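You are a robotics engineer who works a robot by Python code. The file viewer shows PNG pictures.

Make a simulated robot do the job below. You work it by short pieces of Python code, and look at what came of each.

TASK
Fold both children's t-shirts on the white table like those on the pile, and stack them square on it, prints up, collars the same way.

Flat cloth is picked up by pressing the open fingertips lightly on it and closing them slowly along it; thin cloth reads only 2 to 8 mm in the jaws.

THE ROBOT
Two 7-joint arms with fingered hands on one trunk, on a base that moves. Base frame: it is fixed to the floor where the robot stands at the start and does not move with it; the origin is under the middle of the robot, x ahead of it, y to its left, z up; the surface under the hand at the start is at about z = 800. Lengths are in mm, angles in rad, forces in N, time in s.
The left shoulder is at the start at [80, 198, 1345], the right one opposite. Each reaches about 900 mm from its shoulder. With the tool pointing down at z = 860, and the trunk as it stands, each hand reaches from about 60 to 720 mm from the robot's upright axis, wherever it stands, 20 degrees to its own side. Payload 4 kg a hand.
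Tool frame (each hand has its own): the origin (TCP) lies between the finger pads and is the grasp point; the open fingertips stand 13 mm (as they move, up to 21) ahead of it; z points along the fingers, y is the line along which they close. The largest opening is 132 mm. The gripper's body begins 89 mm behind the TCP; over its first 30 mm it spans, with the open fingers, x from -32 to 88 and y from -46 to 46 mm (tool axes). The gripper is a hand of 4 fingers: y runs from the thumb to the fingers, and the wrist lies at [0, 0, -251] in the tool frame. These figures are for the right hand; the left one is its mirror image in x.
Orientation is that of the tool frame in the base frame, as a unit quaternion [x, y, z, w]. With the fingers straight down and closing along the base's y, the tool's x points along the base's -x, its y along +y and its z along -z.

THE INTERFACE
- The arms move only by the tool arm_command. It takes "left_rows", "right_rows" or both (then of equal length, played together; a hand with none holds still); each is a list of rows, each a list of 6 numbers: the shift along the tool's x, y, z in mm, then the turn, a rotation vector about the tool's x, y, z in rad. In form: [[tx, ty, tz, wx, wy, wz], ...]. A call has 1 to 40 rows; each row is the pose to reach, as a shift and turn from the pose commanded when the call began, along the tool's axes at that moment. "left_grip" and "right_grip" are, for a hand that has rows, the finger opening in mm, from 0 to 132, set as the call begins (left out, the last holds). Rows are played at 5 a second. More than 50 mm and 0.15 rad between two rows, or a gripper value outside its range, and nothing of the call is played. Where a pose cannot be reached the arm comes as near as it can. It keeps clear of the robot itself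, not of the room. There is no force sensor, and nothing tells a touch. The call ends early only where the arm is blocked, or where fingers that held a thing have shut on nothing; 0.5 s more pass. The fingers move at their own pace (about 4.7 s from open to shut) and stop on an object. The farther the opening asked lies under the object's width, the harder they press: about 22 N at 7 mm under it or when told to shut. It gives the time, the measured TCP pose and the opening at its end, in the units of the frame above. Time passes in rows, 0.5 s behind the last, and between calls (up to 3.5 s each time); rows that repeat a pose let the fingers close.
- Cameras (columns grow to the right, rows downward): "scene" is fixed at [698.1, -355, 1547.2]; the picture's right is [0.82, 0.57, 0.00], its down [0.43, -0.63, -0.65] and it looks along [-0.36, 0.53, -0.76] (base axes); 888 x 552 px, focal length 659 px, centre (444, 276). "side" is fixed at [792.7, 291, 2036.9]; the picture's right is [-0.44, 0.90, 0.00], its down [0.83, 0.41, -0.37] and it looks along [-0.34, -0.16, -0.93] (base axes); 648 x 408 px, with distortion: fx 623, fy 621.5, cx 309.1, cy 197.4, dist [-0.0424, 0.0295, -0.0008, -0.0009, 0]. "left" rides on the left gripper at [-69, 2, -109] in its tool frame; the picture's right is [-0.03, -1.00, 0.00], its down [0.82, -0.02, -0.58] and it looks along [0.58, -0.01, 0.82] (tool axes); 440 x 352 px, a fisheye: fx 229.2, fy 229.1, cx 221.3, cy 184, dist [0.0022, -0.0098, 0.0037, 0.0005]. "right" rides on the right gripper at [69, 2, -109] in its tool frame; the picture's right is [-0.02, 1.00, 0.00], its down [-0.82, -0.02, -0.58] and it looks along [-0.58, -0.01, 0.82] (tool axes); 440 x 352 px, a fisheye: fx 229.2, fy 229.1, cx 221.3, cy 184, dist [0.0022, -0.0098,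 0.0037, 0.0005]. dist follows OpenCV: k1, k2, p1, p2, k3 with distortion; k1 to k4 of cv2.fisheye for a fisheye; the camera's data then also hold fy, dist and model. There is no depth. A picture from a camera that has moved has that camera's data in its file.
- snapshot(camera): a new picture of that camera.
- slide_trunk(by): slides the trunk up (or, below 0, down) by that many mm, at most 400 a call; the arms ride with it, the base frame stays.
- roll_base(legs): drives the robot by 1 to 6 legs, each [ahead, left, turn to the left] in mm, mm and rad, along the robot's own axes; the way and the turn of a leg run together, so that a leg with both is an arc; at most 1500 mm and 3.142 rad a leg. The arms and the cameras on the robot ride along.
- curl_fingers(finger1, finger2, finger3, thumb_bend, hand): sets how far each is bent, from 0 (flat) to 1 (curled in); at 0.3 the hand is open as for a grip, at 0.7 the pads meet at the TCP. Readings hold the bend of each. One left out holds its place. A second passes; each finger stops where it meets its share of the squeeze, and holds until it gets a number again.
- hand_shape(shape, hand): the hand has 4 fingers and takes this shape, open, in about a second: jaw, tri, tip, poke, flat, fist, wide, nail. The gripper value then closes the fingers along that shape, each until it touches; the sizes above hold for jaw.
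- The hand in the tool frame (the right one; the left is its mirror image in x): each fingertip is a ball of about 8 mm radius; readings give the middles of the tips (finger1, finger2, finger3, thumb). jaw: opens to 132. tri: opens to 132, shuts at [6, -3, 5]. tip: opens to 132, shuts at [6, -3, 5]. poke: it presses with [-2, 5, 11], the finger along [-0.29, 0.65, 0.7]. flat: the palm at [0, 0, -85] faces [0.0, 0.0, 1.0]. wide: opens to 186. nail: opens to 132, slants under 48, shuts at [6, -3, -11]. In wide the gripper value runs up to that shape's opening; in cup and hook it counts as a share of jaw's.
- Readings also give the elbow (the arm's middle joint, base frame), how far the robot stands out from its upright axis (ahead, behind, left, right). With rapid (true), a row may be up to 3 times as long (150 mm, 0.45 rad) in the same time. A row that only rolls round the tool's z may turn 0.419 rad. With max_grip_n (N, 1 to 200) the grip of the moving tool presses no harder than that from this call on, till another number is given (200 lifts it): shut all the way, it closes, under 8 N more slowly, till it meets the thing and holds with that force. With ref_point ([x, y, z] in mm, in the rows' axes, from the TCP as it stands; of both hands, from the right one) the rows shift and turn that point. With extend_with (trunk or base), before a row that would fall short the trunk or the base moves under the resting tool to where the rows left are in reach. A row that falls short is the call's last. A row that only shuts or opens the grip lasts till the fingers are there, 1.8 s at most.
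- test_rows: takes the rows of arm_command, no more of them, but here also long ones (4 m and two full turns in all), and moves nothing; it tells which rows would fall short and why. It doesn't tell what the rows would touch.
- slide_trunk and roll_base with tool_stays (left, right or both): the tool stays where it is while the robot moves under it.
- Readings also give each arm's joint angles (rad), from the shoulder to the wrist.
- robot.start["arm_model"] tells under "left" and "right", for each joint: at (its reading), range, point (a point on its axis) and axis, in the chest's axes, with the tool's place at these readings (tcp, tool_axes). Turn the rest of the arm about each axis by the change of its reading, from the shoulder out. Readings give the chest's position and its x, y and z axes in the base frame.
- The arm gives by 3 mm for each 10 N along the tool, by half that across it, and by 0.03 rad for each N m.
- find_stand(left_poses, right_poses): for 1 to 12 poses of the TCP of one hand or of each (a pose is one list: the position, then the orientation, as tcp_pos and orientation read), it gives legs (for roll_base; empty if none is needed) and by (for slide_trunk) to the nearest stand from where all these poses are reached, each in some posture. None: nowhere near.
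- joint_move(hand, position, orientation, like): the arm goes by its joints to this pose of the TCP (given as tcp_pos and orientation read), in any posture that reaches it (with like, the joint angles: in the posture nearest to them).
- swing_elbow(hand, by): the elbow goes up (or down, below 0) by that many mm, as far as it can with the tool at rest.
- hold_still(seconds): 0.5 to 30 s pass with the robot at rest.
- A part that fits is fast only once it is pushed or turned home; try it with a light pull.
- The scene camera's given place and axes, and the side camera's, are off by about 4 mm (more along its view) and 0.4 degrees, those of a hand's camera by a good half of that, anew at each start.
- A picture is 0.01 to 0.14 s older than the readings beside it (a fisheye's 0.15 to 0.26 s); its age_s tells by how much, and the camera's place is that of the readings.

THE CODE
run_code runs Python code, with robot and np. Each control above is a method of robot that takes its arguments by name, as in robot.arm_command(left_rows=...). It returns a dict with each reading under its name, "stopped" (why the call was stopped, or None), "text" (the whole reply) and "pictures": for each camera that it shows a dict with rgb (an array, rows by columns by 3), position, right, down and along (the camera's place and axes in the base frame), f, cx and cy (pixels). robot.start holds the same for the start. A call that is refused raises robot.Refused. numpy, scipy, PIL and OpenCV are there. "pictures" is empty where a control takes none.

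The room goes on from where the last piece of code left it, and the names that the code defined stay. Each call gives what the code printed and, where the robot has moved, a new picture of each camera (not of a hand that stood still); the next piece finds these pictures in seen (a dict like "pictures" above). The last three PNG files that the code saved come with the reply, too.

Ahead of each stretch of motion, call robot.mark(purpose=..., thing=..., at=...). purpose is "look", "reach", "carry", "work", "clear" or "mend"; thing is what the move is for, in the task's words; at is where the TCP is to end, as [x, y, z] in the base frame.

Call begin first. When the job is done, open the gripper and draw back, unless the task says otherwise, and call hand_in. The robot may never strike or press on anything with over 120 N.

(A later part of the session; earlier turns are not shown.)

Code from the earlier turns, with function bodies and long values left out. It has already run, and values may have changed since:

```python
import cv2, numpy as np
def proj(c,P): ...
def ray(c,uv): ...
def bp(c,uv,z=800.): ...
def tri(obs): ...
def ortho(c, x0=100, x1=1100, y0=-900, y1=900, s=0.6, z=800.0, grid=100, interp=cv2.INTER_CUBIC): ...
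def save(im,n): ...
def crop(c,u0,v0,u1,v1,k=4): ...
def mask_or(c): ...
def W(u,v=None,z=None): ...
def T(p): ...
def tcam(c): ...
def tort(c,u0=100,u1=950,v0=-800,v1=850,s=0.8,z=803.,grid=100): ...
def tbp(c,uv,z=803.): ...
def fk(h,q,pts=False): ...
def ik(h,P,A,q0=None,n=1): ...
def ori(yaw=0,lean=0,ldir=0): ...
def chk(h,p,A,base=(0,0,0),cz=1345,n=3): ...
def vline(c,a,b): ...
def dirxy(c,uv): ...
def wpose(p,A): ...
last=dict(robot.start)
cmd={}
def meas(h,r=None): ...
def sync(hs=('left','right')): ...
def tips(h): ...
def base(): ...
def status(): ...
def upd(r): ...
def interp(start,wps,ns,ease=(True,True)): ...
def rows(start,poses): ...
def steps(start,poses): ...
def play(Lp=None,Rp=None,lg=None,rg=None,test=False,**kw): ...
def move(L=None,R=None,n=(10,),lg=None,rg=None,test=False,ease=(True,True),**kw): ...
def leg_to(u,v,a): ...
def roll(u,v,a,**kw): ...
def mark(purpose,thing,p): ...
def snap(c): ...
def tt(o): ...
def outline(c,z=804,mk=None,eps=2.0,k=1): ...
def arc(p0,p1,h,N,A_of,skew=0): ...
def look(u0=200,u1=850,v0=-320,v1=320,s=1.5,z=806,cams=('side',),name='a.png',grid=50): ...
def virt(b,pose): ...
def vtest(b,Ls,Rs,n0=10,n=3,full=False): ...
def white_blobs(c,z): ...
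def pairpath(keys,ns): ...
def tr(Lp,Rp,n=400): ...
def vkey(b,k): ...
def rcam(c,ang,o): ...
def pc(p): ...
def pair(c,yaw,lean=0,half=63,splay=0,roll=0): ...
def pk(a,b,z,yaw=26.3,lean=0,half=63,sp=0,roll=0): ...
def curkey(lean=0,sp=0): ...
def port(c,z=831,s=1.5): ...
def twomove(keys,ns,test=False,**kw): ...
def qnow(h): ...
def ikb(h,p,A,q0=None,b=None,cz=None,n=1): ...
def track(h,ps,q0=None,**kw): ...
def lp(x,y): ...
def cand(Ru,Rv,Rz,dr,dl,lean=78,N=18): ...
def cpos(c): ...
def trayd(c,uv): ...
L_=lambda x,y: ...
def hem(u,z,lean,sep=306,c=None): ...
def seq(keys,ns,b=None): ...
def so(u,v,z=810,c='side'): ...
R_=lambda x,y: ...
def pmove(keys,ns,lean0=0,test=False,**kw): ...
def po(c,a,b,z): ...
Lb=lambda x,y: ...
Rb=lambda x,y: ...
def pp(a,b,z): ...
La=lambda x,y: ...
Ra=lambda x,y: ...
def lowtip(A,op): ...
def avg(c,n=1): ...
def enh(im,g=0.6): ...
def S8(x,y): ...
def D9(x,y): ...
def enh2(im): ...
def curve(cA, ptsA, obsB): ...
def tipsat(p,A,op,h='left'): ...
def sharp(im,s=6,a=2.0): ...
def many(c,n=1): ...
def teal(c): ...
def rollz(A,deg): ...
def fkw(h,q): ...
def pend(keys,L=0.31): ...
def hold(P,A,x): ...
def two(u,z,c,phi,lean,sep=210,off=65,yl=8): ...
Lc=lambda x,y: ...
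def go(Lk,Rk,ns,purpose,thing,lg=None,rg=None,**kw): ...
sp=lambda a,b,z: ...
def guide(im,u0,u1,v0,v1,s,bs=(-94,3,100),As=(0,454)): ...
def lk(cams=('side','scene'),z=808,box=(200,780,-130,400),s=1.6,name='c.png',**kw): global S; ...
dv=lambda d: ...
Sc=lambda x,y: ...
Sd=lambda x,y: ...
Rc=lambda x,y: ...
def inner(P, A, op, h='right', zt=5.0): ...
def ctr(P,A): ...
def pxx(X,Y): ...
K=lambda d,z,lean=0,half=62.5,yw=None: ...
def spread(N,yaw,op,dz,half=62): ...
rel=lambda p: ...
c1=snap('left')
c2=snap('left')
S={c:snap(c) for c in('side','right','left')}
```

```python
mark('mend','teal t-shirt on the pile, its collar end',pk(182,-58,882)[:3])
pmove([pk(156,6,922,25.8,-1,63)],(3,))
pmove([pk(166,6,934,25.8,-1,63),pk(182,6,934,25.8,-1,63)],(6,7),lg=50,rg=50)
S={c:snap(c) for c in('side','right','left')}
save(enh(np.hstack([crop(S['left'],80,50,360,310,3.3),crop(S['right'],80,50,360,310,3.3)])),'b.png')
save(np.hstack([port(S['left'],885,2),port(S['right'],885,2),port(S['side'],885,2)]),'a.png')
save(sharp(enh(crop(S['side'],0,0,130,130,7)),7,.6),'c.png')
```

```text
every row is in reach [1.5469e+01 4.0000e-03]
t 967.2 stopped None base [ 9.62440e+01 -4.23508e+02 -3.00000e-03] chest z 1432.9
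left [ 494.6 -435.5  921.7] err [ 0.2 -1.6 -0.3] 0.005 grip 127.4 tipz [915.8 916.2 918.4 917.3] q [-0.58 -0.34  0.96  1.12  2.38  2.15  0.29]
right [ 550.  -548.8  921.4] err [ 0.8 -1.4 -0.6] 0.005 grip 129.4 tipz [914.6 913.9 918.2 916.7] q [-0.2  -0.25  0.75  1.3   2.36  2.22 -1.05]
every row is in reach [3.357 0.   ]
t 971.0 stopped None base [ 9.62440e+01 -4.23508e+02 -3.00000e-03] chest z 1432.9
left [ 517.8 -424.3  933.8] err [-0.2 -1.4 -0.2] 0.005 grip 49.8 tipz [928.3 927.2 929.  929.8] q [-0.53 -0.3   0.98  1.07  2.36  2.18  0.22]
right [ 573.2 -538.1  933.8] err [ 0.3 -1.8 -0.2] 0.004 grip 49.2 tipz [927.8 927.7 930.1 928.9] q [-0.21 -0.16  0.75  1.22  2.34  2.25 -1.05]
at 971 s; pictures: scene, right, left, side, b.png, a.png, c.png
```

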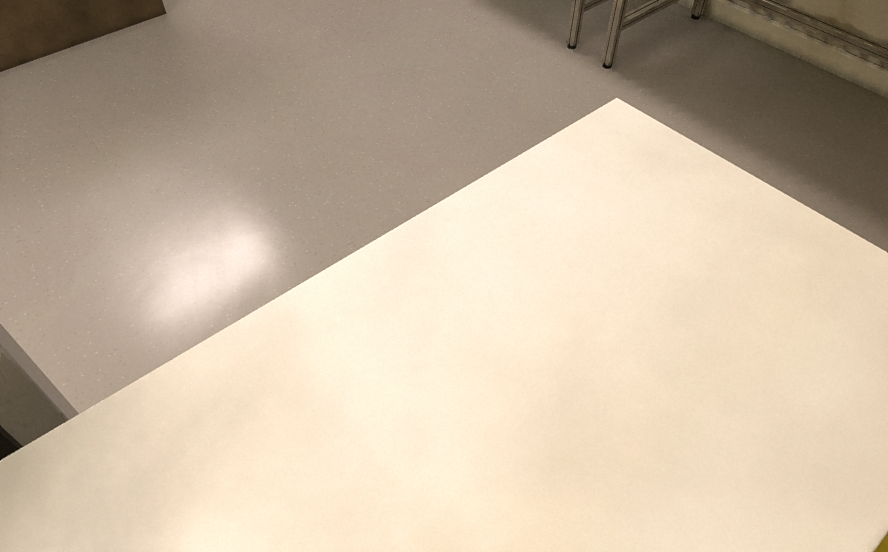

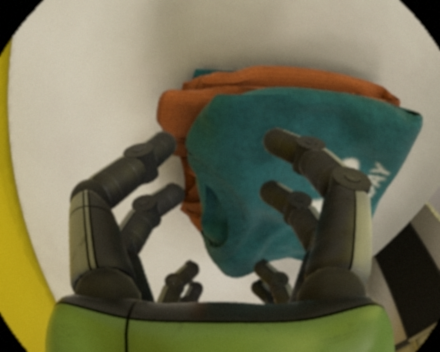

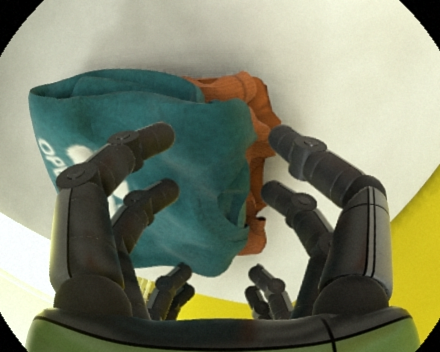

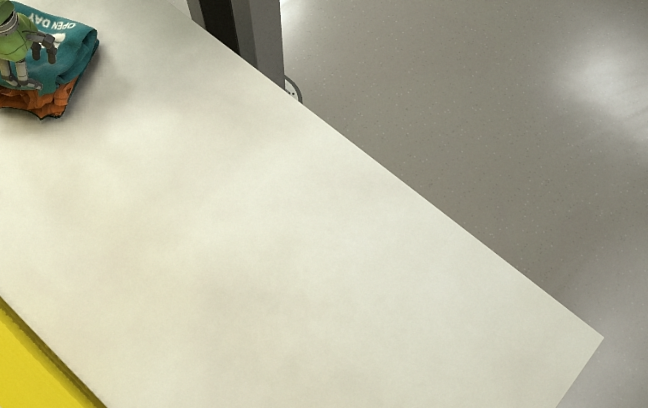

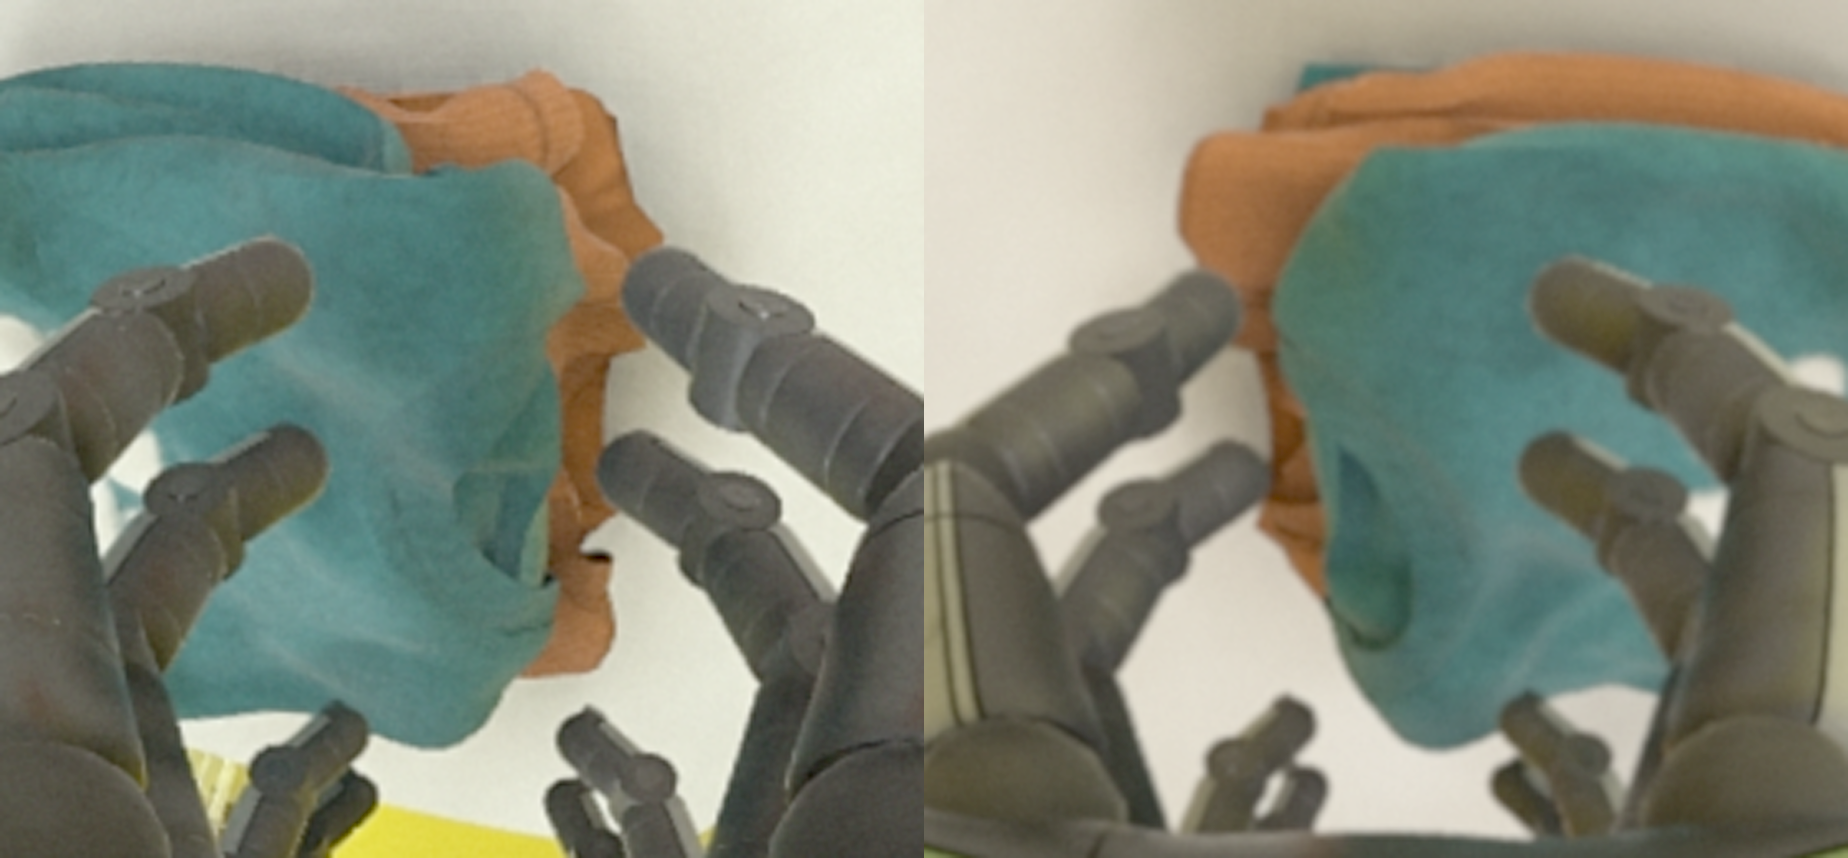

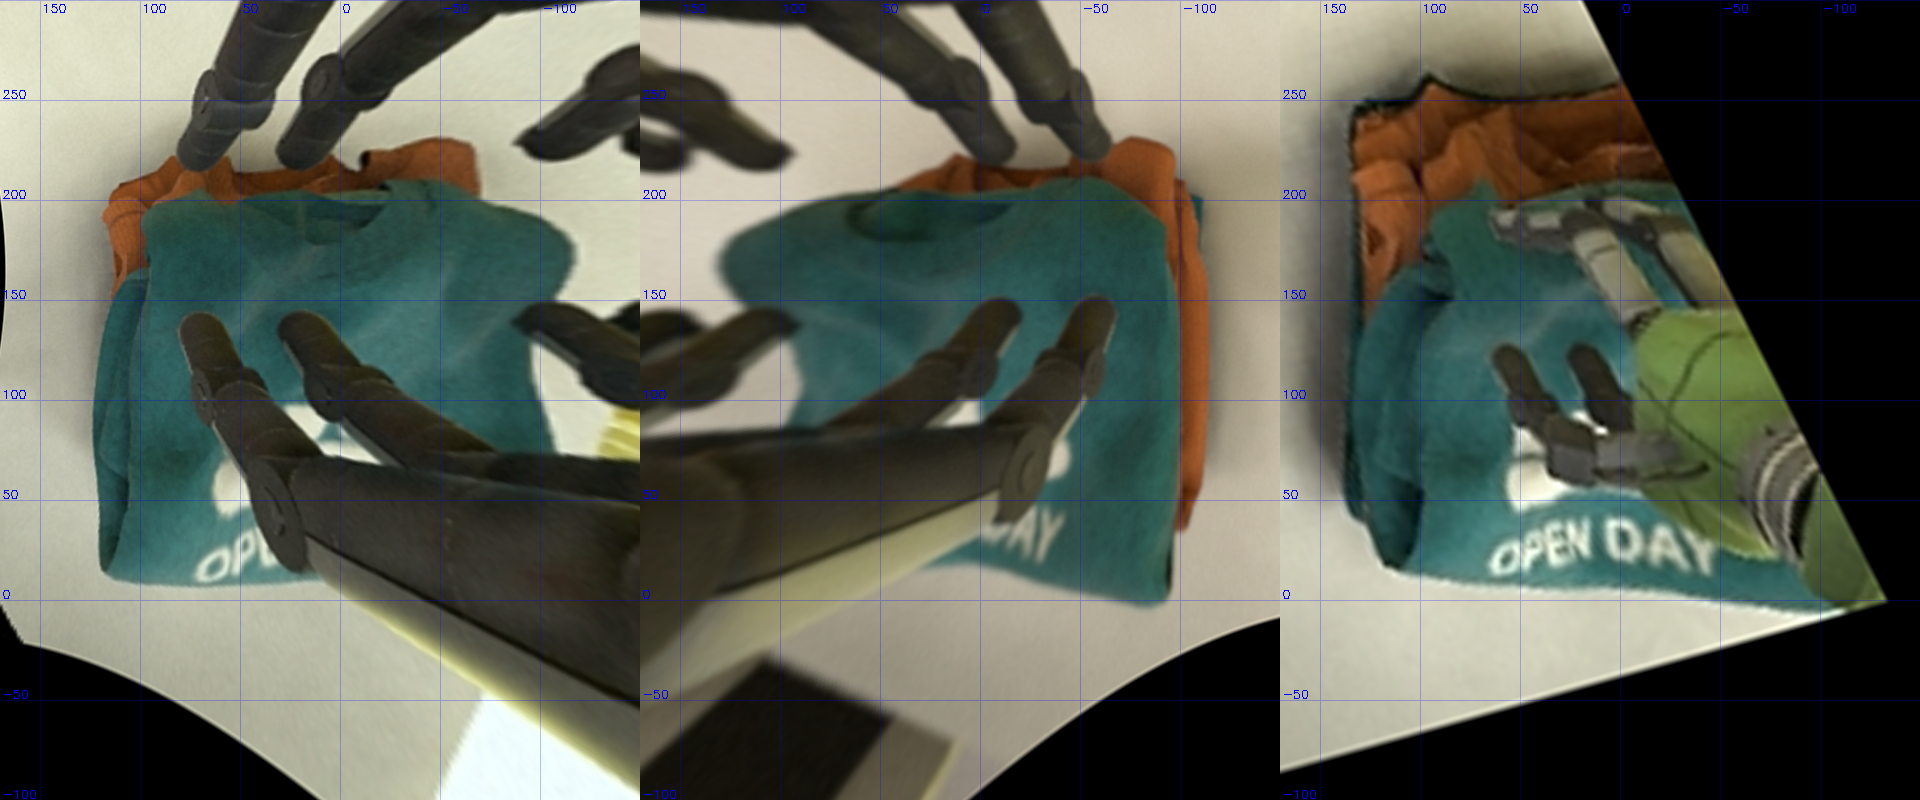

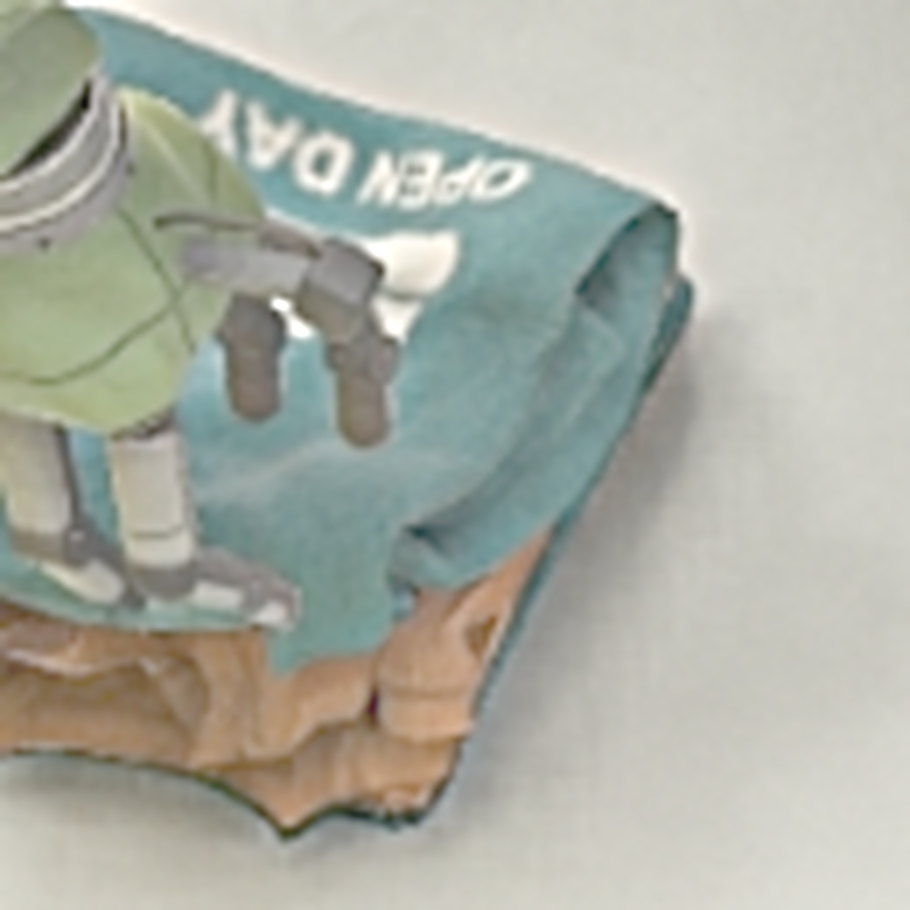

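```python
mark('mend','teal t-shirt on the pile, its collar end',pk(161,-58,879)[:3])
pmove([pk(182,6,900,25.8,0,62.5),pk(182,6,879.5,25.8,0,62.5)],(3,3))
S={c:snap(c) for c in('right','left')}
a_=np.hstack([crop(S['left'],90,60,350,320,3),crop(S['right'],90,60,350,320,3)])
k=pk(162,6,879,25.8,1,62.5); ps=pair(k[:3],*k[3:])
move([ps[0],ps[0]],[ps[1],ps[1]],n=(8,3),lg=0,rg=0,ease=(False,True)); status(); print(last['left_fingertips'],last['right_fingertips'])
pmove([pk(162,5,915,25.8,1,62.5)],(5,)); print(last['left_fingertips'],last['right_fingertips'])
S={c:snap(c) for c in('side','right','left')}
save(enh(np.vstack([a_,np.hstack([crop(S['left'],90,60,350,320,3),crop(S['right'],90,60,350,320,3)])])),'b.png')
save(sharp(enh(crop(S['side'],0,0,130,130,7)),7,.6),'c.png')
```

```text
every row is in reach [1.3722e+01 8.0000e-03]
t 972.6 stopped None base [ 9.62440e+01 -4.23508e+02 -3.00000e-03] chest z 1433.0
left [ 518.8 -424.4  879.9] err [ 0.6 -1.   0.4] 0.003 grip 49.5 tipz [875.4 873.7 874.8 875.5] q [-0.52 -0.22  0.82  1.03  2.48  1.99  0.32]
right [ 572.2 -537.6  880.2] err [-0.4 -1.6  0.7] 0.004 grip 50.2 tipz [874.9 875.8 875.7 874.8] q [-0.22 -0.09  0.6   1.17  2.45  2.06 -0.93]
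t 975.4 stopped None base [ 9.62440e+01 -4.23508e+02 -3.00000e-03] chest z 1433.0
left [ 499.8 -433.5  879.6] err [-0.3 -1.7  0.6] 0.005 grip 4.6 tipz [874.8 873.8 874.6 874.8] q [-0.56 -0.26  0.83  1.07  2.48  2.01  0.35]
right [ 554.3 -546.2  879.8] err [-0.2 -1.8  0.8] 0.005 grip 0.3 tipz [873.5 874.8 874.7 874. ] q [-0.21 -0.16  0.63  1.21  2.43  2.09 -0.96]
[[-17.7, 12.9, 5.0], [18.2, 12.1, 6.0], [17.7, -9.3, 4.9], [-18.3, -9.0, 4.7]] [[17.8, 11.2, 6.4], [-18.0, 9.8, 5.1], [-18.0, -9.7, 5.0], [17.4, -8.1, 5.7]]
every row is in reach [9.882 0.   ]
t 976.9 stopped None base [ 9.62440e+01 -4.23508e+02 -3.00000e-03] chest z 1432.9
left [ 500.8 -433.9  914.7] err [ 0.3 -1.1 -0.3] 0.004 grip 4.6 tipz [909.9 908.9 909.7 909.9] q [-0.56 -0.3   0.92  1.1   2.41  2.14  0.28]
right [ 554.1 -547.2  914.7] err [-0.9 -1.9 -0.3] 0.005 grip 0.0 tipz [908.4 909.7 909.6 908.9] q [-0.2  -0.2   0.73  1.24  2.34  2.23 -1.05]
[[-17.7, 12.9, 5.0], [18.2, 12.1, 6.0], [17.7, -9.3, 4.9], [-18.3, -9.0, 4.7]] [[17.8, 11.2, 6.4], [-18.0, 9.8, 5.1], [-18.0, -9.7, 5.0], [17.4, -8.1, 5.7]]
at 977 s; pictures: scene, right, left, side, b.png, c.png
```

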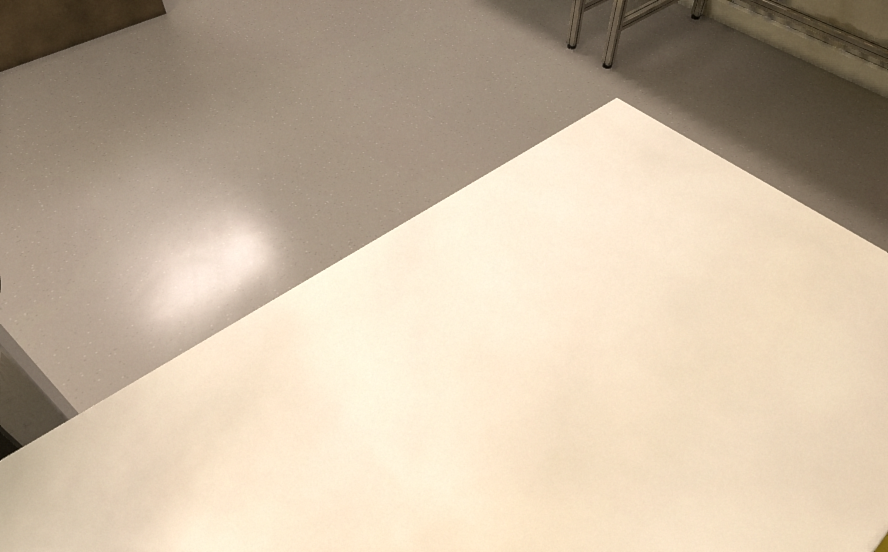

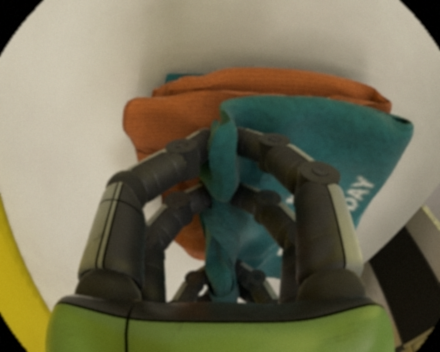

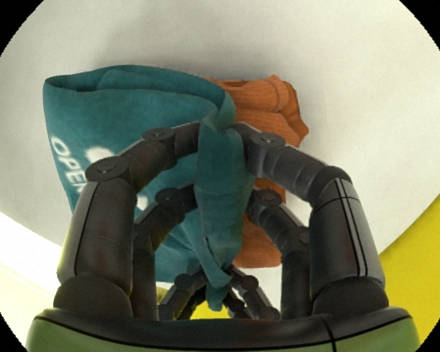

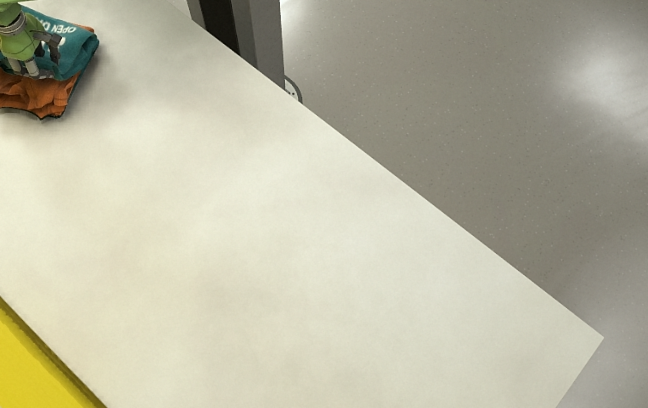

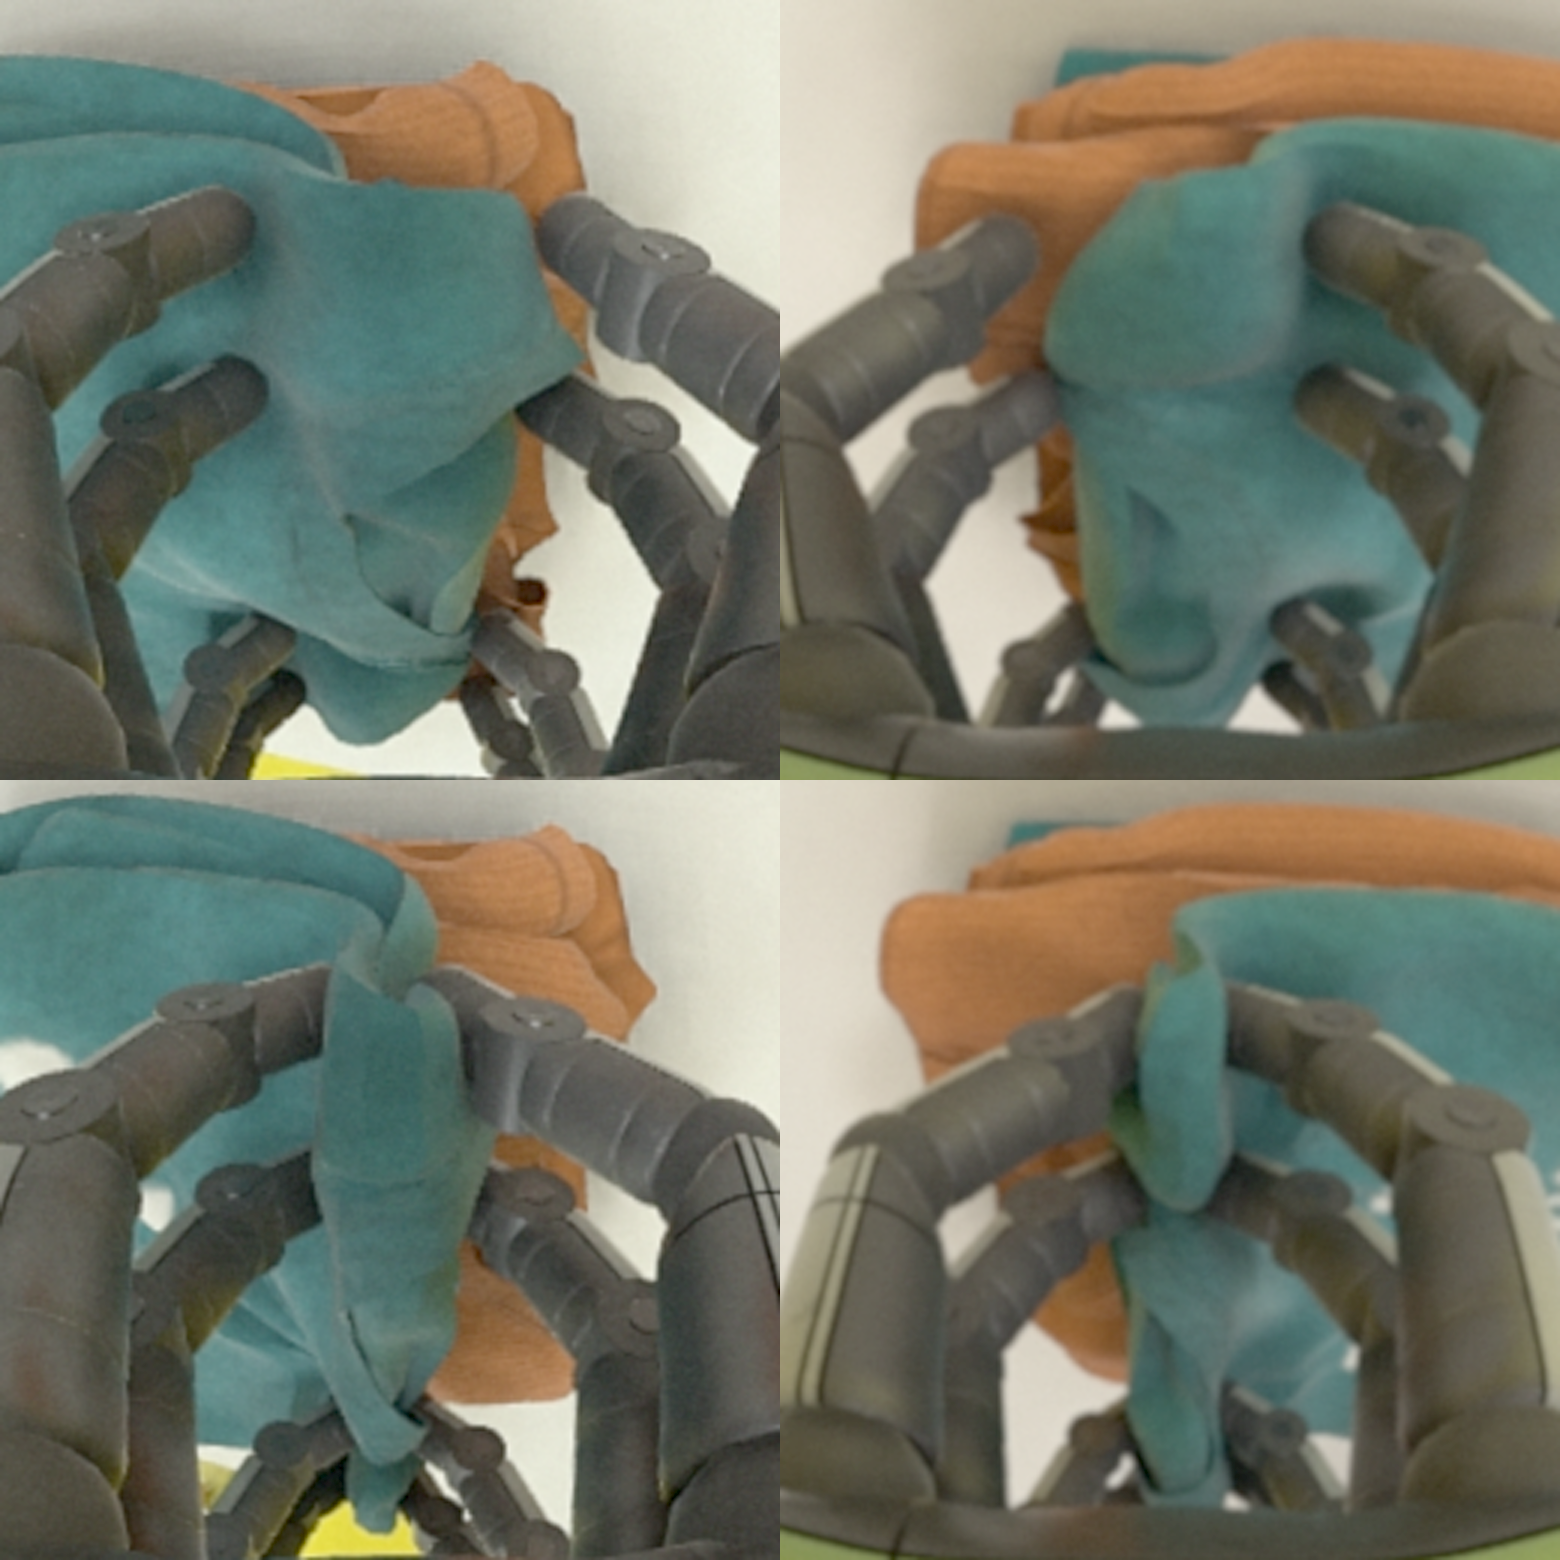

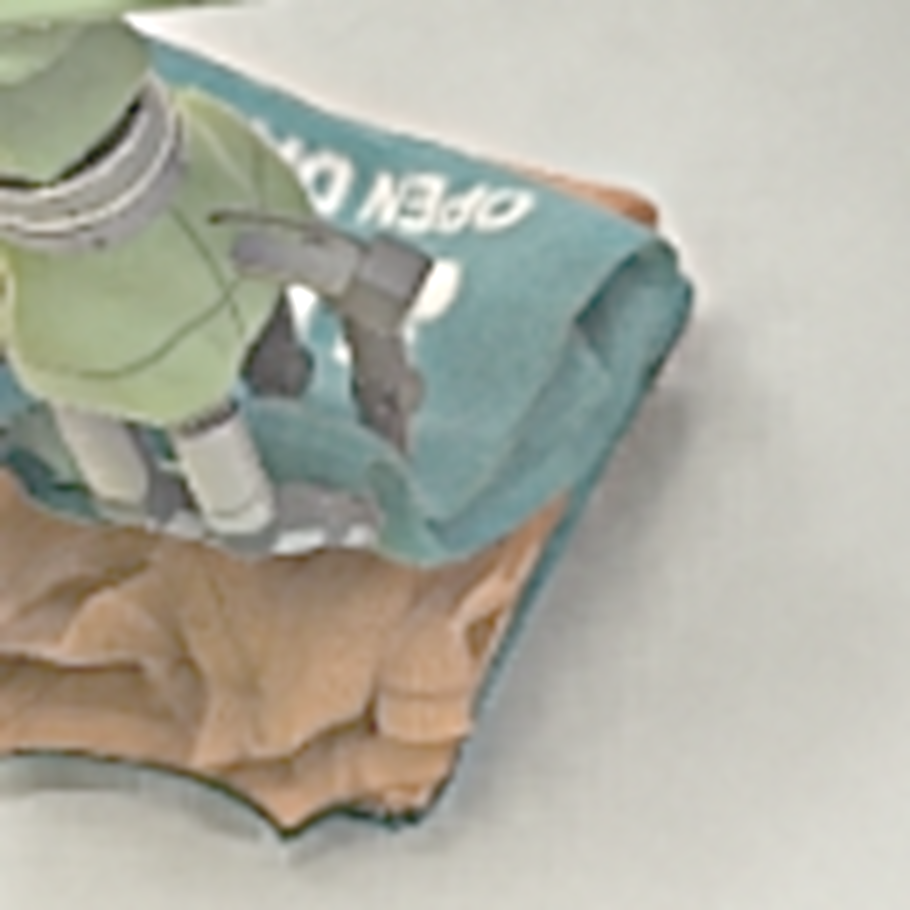

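```python
S={c:snap(c) for c in('side','right','left')}
save(np.hstack([port(S['left'],880,2),port(S['right'],880,2),port(S['side'],880,2)]),'a.png'); save(sharp(enh(crop(S['side'],0,0,130,130,7)),7,.6),'c.png')
save(np.hstack([S['left']['rgb'],S['right']['rgb']]),'b.png')
status()
```

```text
t 976.9 stopped None base [ 9.62440e+01 -4.23508e+02 -3.00000e-03] chest z 1432.9
left [ 500.8 -433.9  914.7] err [ 0.3 -1.1 -0.3] 0.004 grip 4.6 tipz [909.9 908.9 909.7 909.9] q [-0.56 -0.3   0.92  1.1   2.41  2.14  0.28]
right [ 554.1 -547.2  914.7] err [-0.9 -1.9 -0.3] 0.005 grip 0.0 tipz [908.4 909.7 909.6 908.9] q [-0.2  -0.2   0.73  1.24  2.34  2.23 -1.05]
at 981 s; pictures: a.png, c.png, b.png
```

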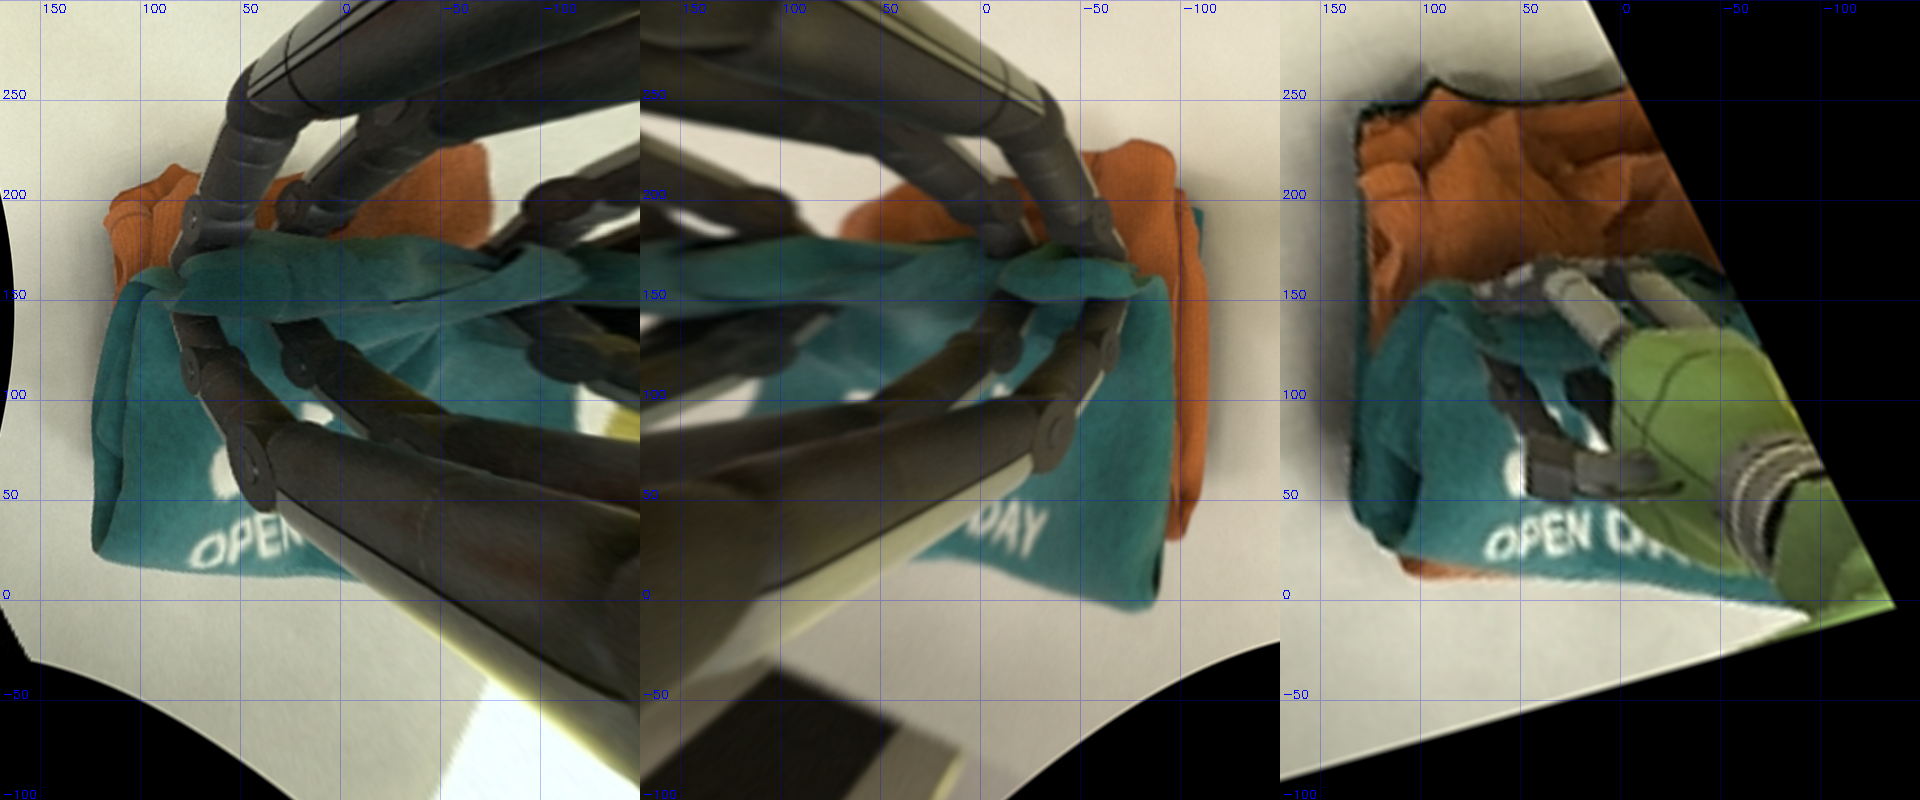

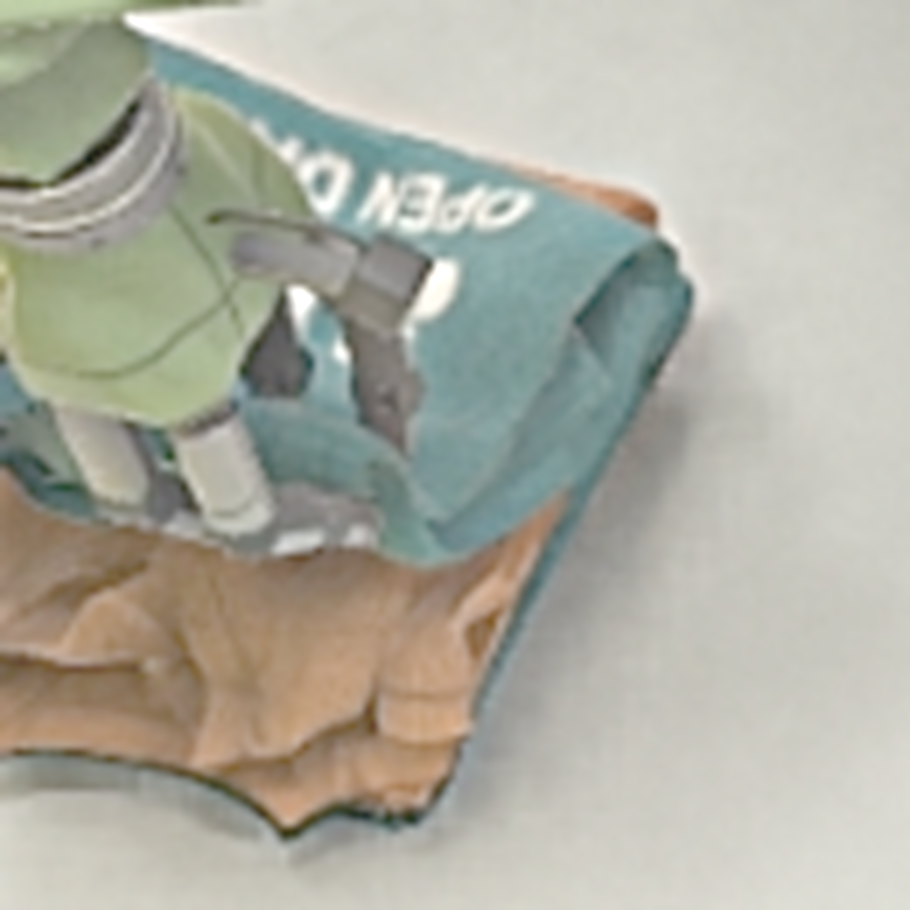

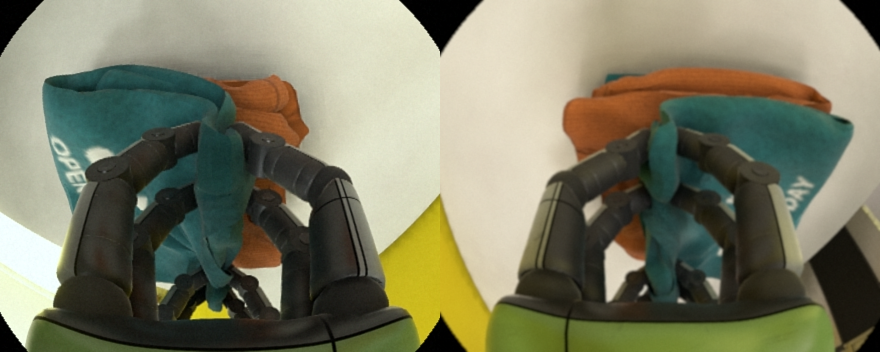

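```python
k=pk(200,1,914,25.8,1,62.5)
mark('carry','teal t-shirt collar end',pair(k[:3],*k[3:])[1][0])
pmove([pk(180,3,918,25.8,1,62.5),k],[3,3])
S={c:snap(c) for c in('side','right','left')}
save(np.hstack([port(S['left'],880,2),port(S['right'],880,2),port(S['side'],880,2)]),'a.png'); save(sharp(enh(crop(S['side'],0,0,130,130,7)),7,.6),'c.png')
```

```text
every row is in reach [8.26 0.  ]
t 982.6 stopped None base [ 9.62440e+01 -4.23508e+02 -3.00000e-03] chest z 1432.9
left [ 537.5 -421.7  913.8] err [ 0.9 -1.4 -0.2] 0.004 grip 4.6 tipz [909.  908.  908.7 909. ] q [-0.48 -0.19  0.88  1.01  2.43  2.12  0.22]
right [ 591.3 -534.7  913.6] err [ 0.3 -1.9 -0.4] 0.004 grip 0.0 tipz [907.3 908.7 908.5 907.7] q [-0.22 -0.04  0.66  1.12  2.37  2.18 -1.01]
at 983 s; pictures: scene, right, left, side, a.png, c.png
```

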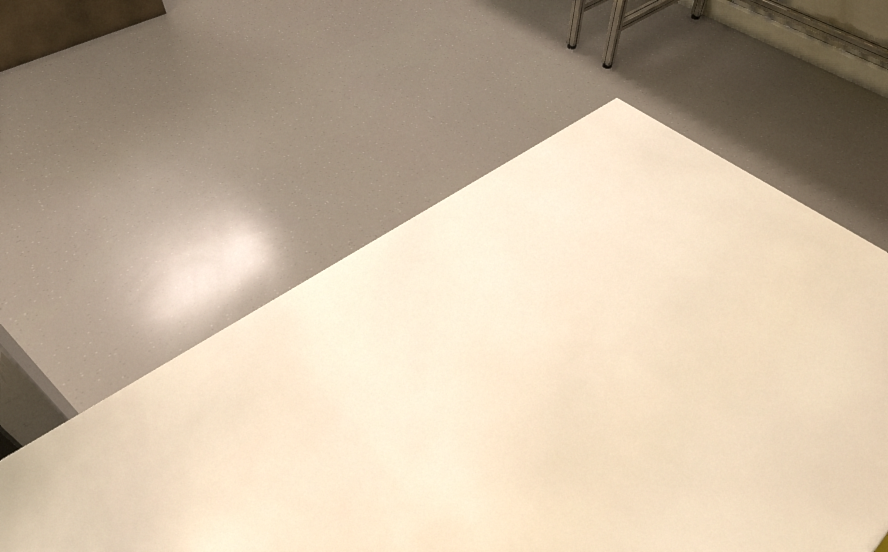

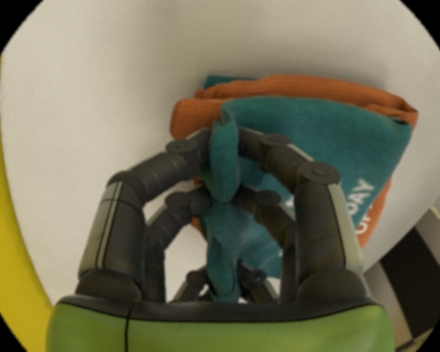

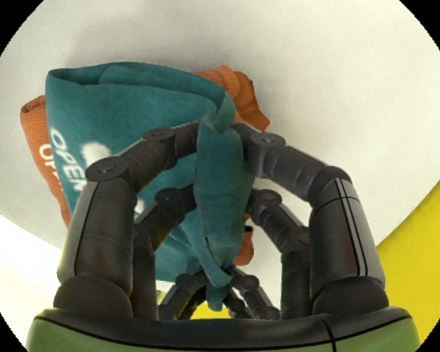

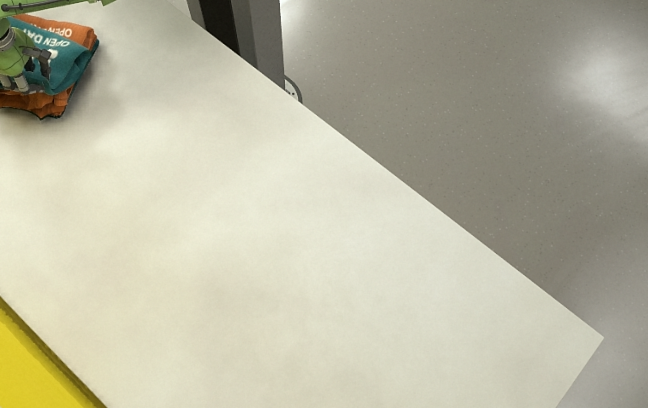

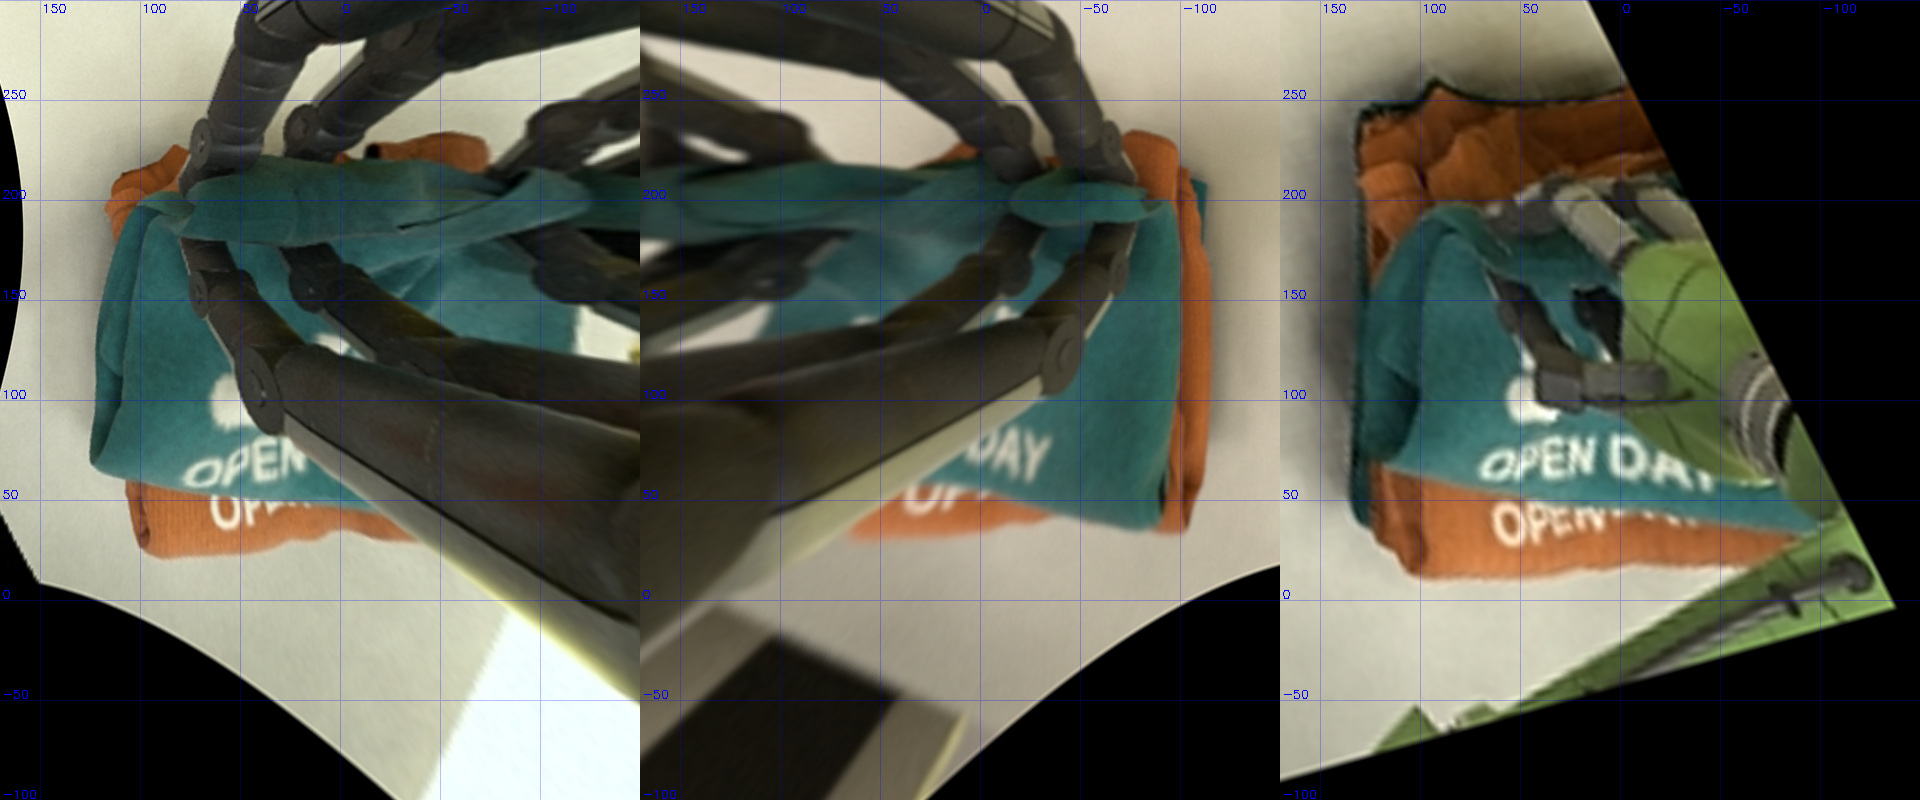

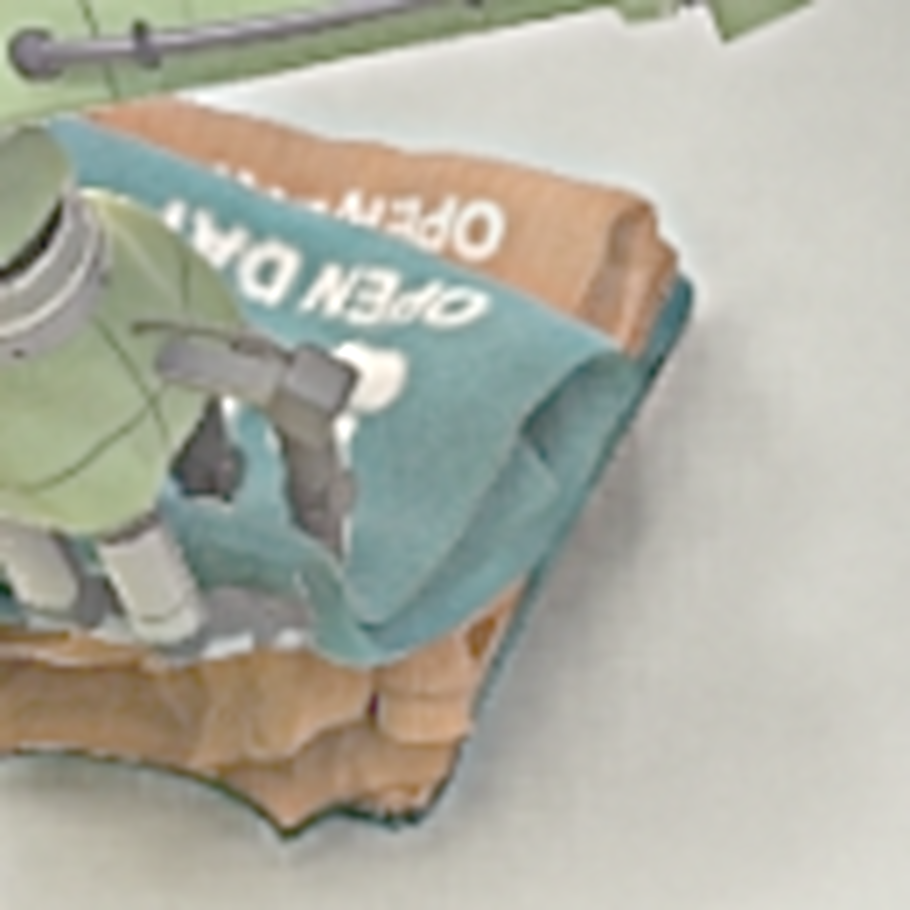

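```python
k=pk(211,1,899,25.8,1,62.5)
mark('carry','teal t-shirt collar end',pair(k[:3],*k[3:])[1][0])
pmove([pk(209,1,910,25.8,1,62.5),k],[2,2])
k2=pk(211,1,925,25.8,1,62.5)
mark('clear','teal t-shirt collar end',pair(k2[:3],*k2[3:])[1][0])
pmove([pk(211,1,901,25.8,1,62.5),k2],[6,5],lg=60,rg=60)
S={c:snap(c) for c in('side','right','left')}
save(np.hstack([port(S['left'],880,2),port(S['right'],880,2),port(S['side'],880,2)]),'a.png'); save(sharp(enh(crop(S['side'],0,0,130,130,7)),7,.6),'c.png')
```

```text
every row is in reach [6.181 0.   ]
t 983.8 stopped None base [ 9.62440e+01 -4.23508e+02 -3.00000e-03] chest z 1433.0
left [ 546.8 -416.7  899.1] err [ 0.2 -1.   0.1] 0.005 grip 4.6 tipz [894.3 893.3 894.  894.3] q [-0.46 -0.14  0.83  0.98  2.46  2.06  0.23]
right [ 601.4 -530.   898.8] err [ 0.4 -1.8 -0.2] 0.004 grip 0.0 tipz [892.5 893.9 893.7 892.9] q [-0.22  0.02  0.6   1.07  2.42  2.11 -0.96]
every row is in reach [6.778 0.   ]
t 987.2 stopped None base [ 9.62440e+01 -4.23508e+02 -3.00000e-03] chest z 1432.9
left [ 547.  -417.   924.8] err [ 0.4 -1.3 -0.2] 0.004 grip 35.3 tipz [920.1 920.  919.3 920. ] q [-0.46 -0.17  0.9   1.    2.4   2.15  0.18]
right [ 600.8 -530.5  924.3] err [-0.3 -2.4 -0.7] 0.005 grip 60.7 tipz [920.2 919.9 919.1 919.8] q [-0.22 -0.01  0.67  1.09  2.35  2.21 -1.02]
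at 987 s; pictures: scene, right, left, side, a.png, c.png
```

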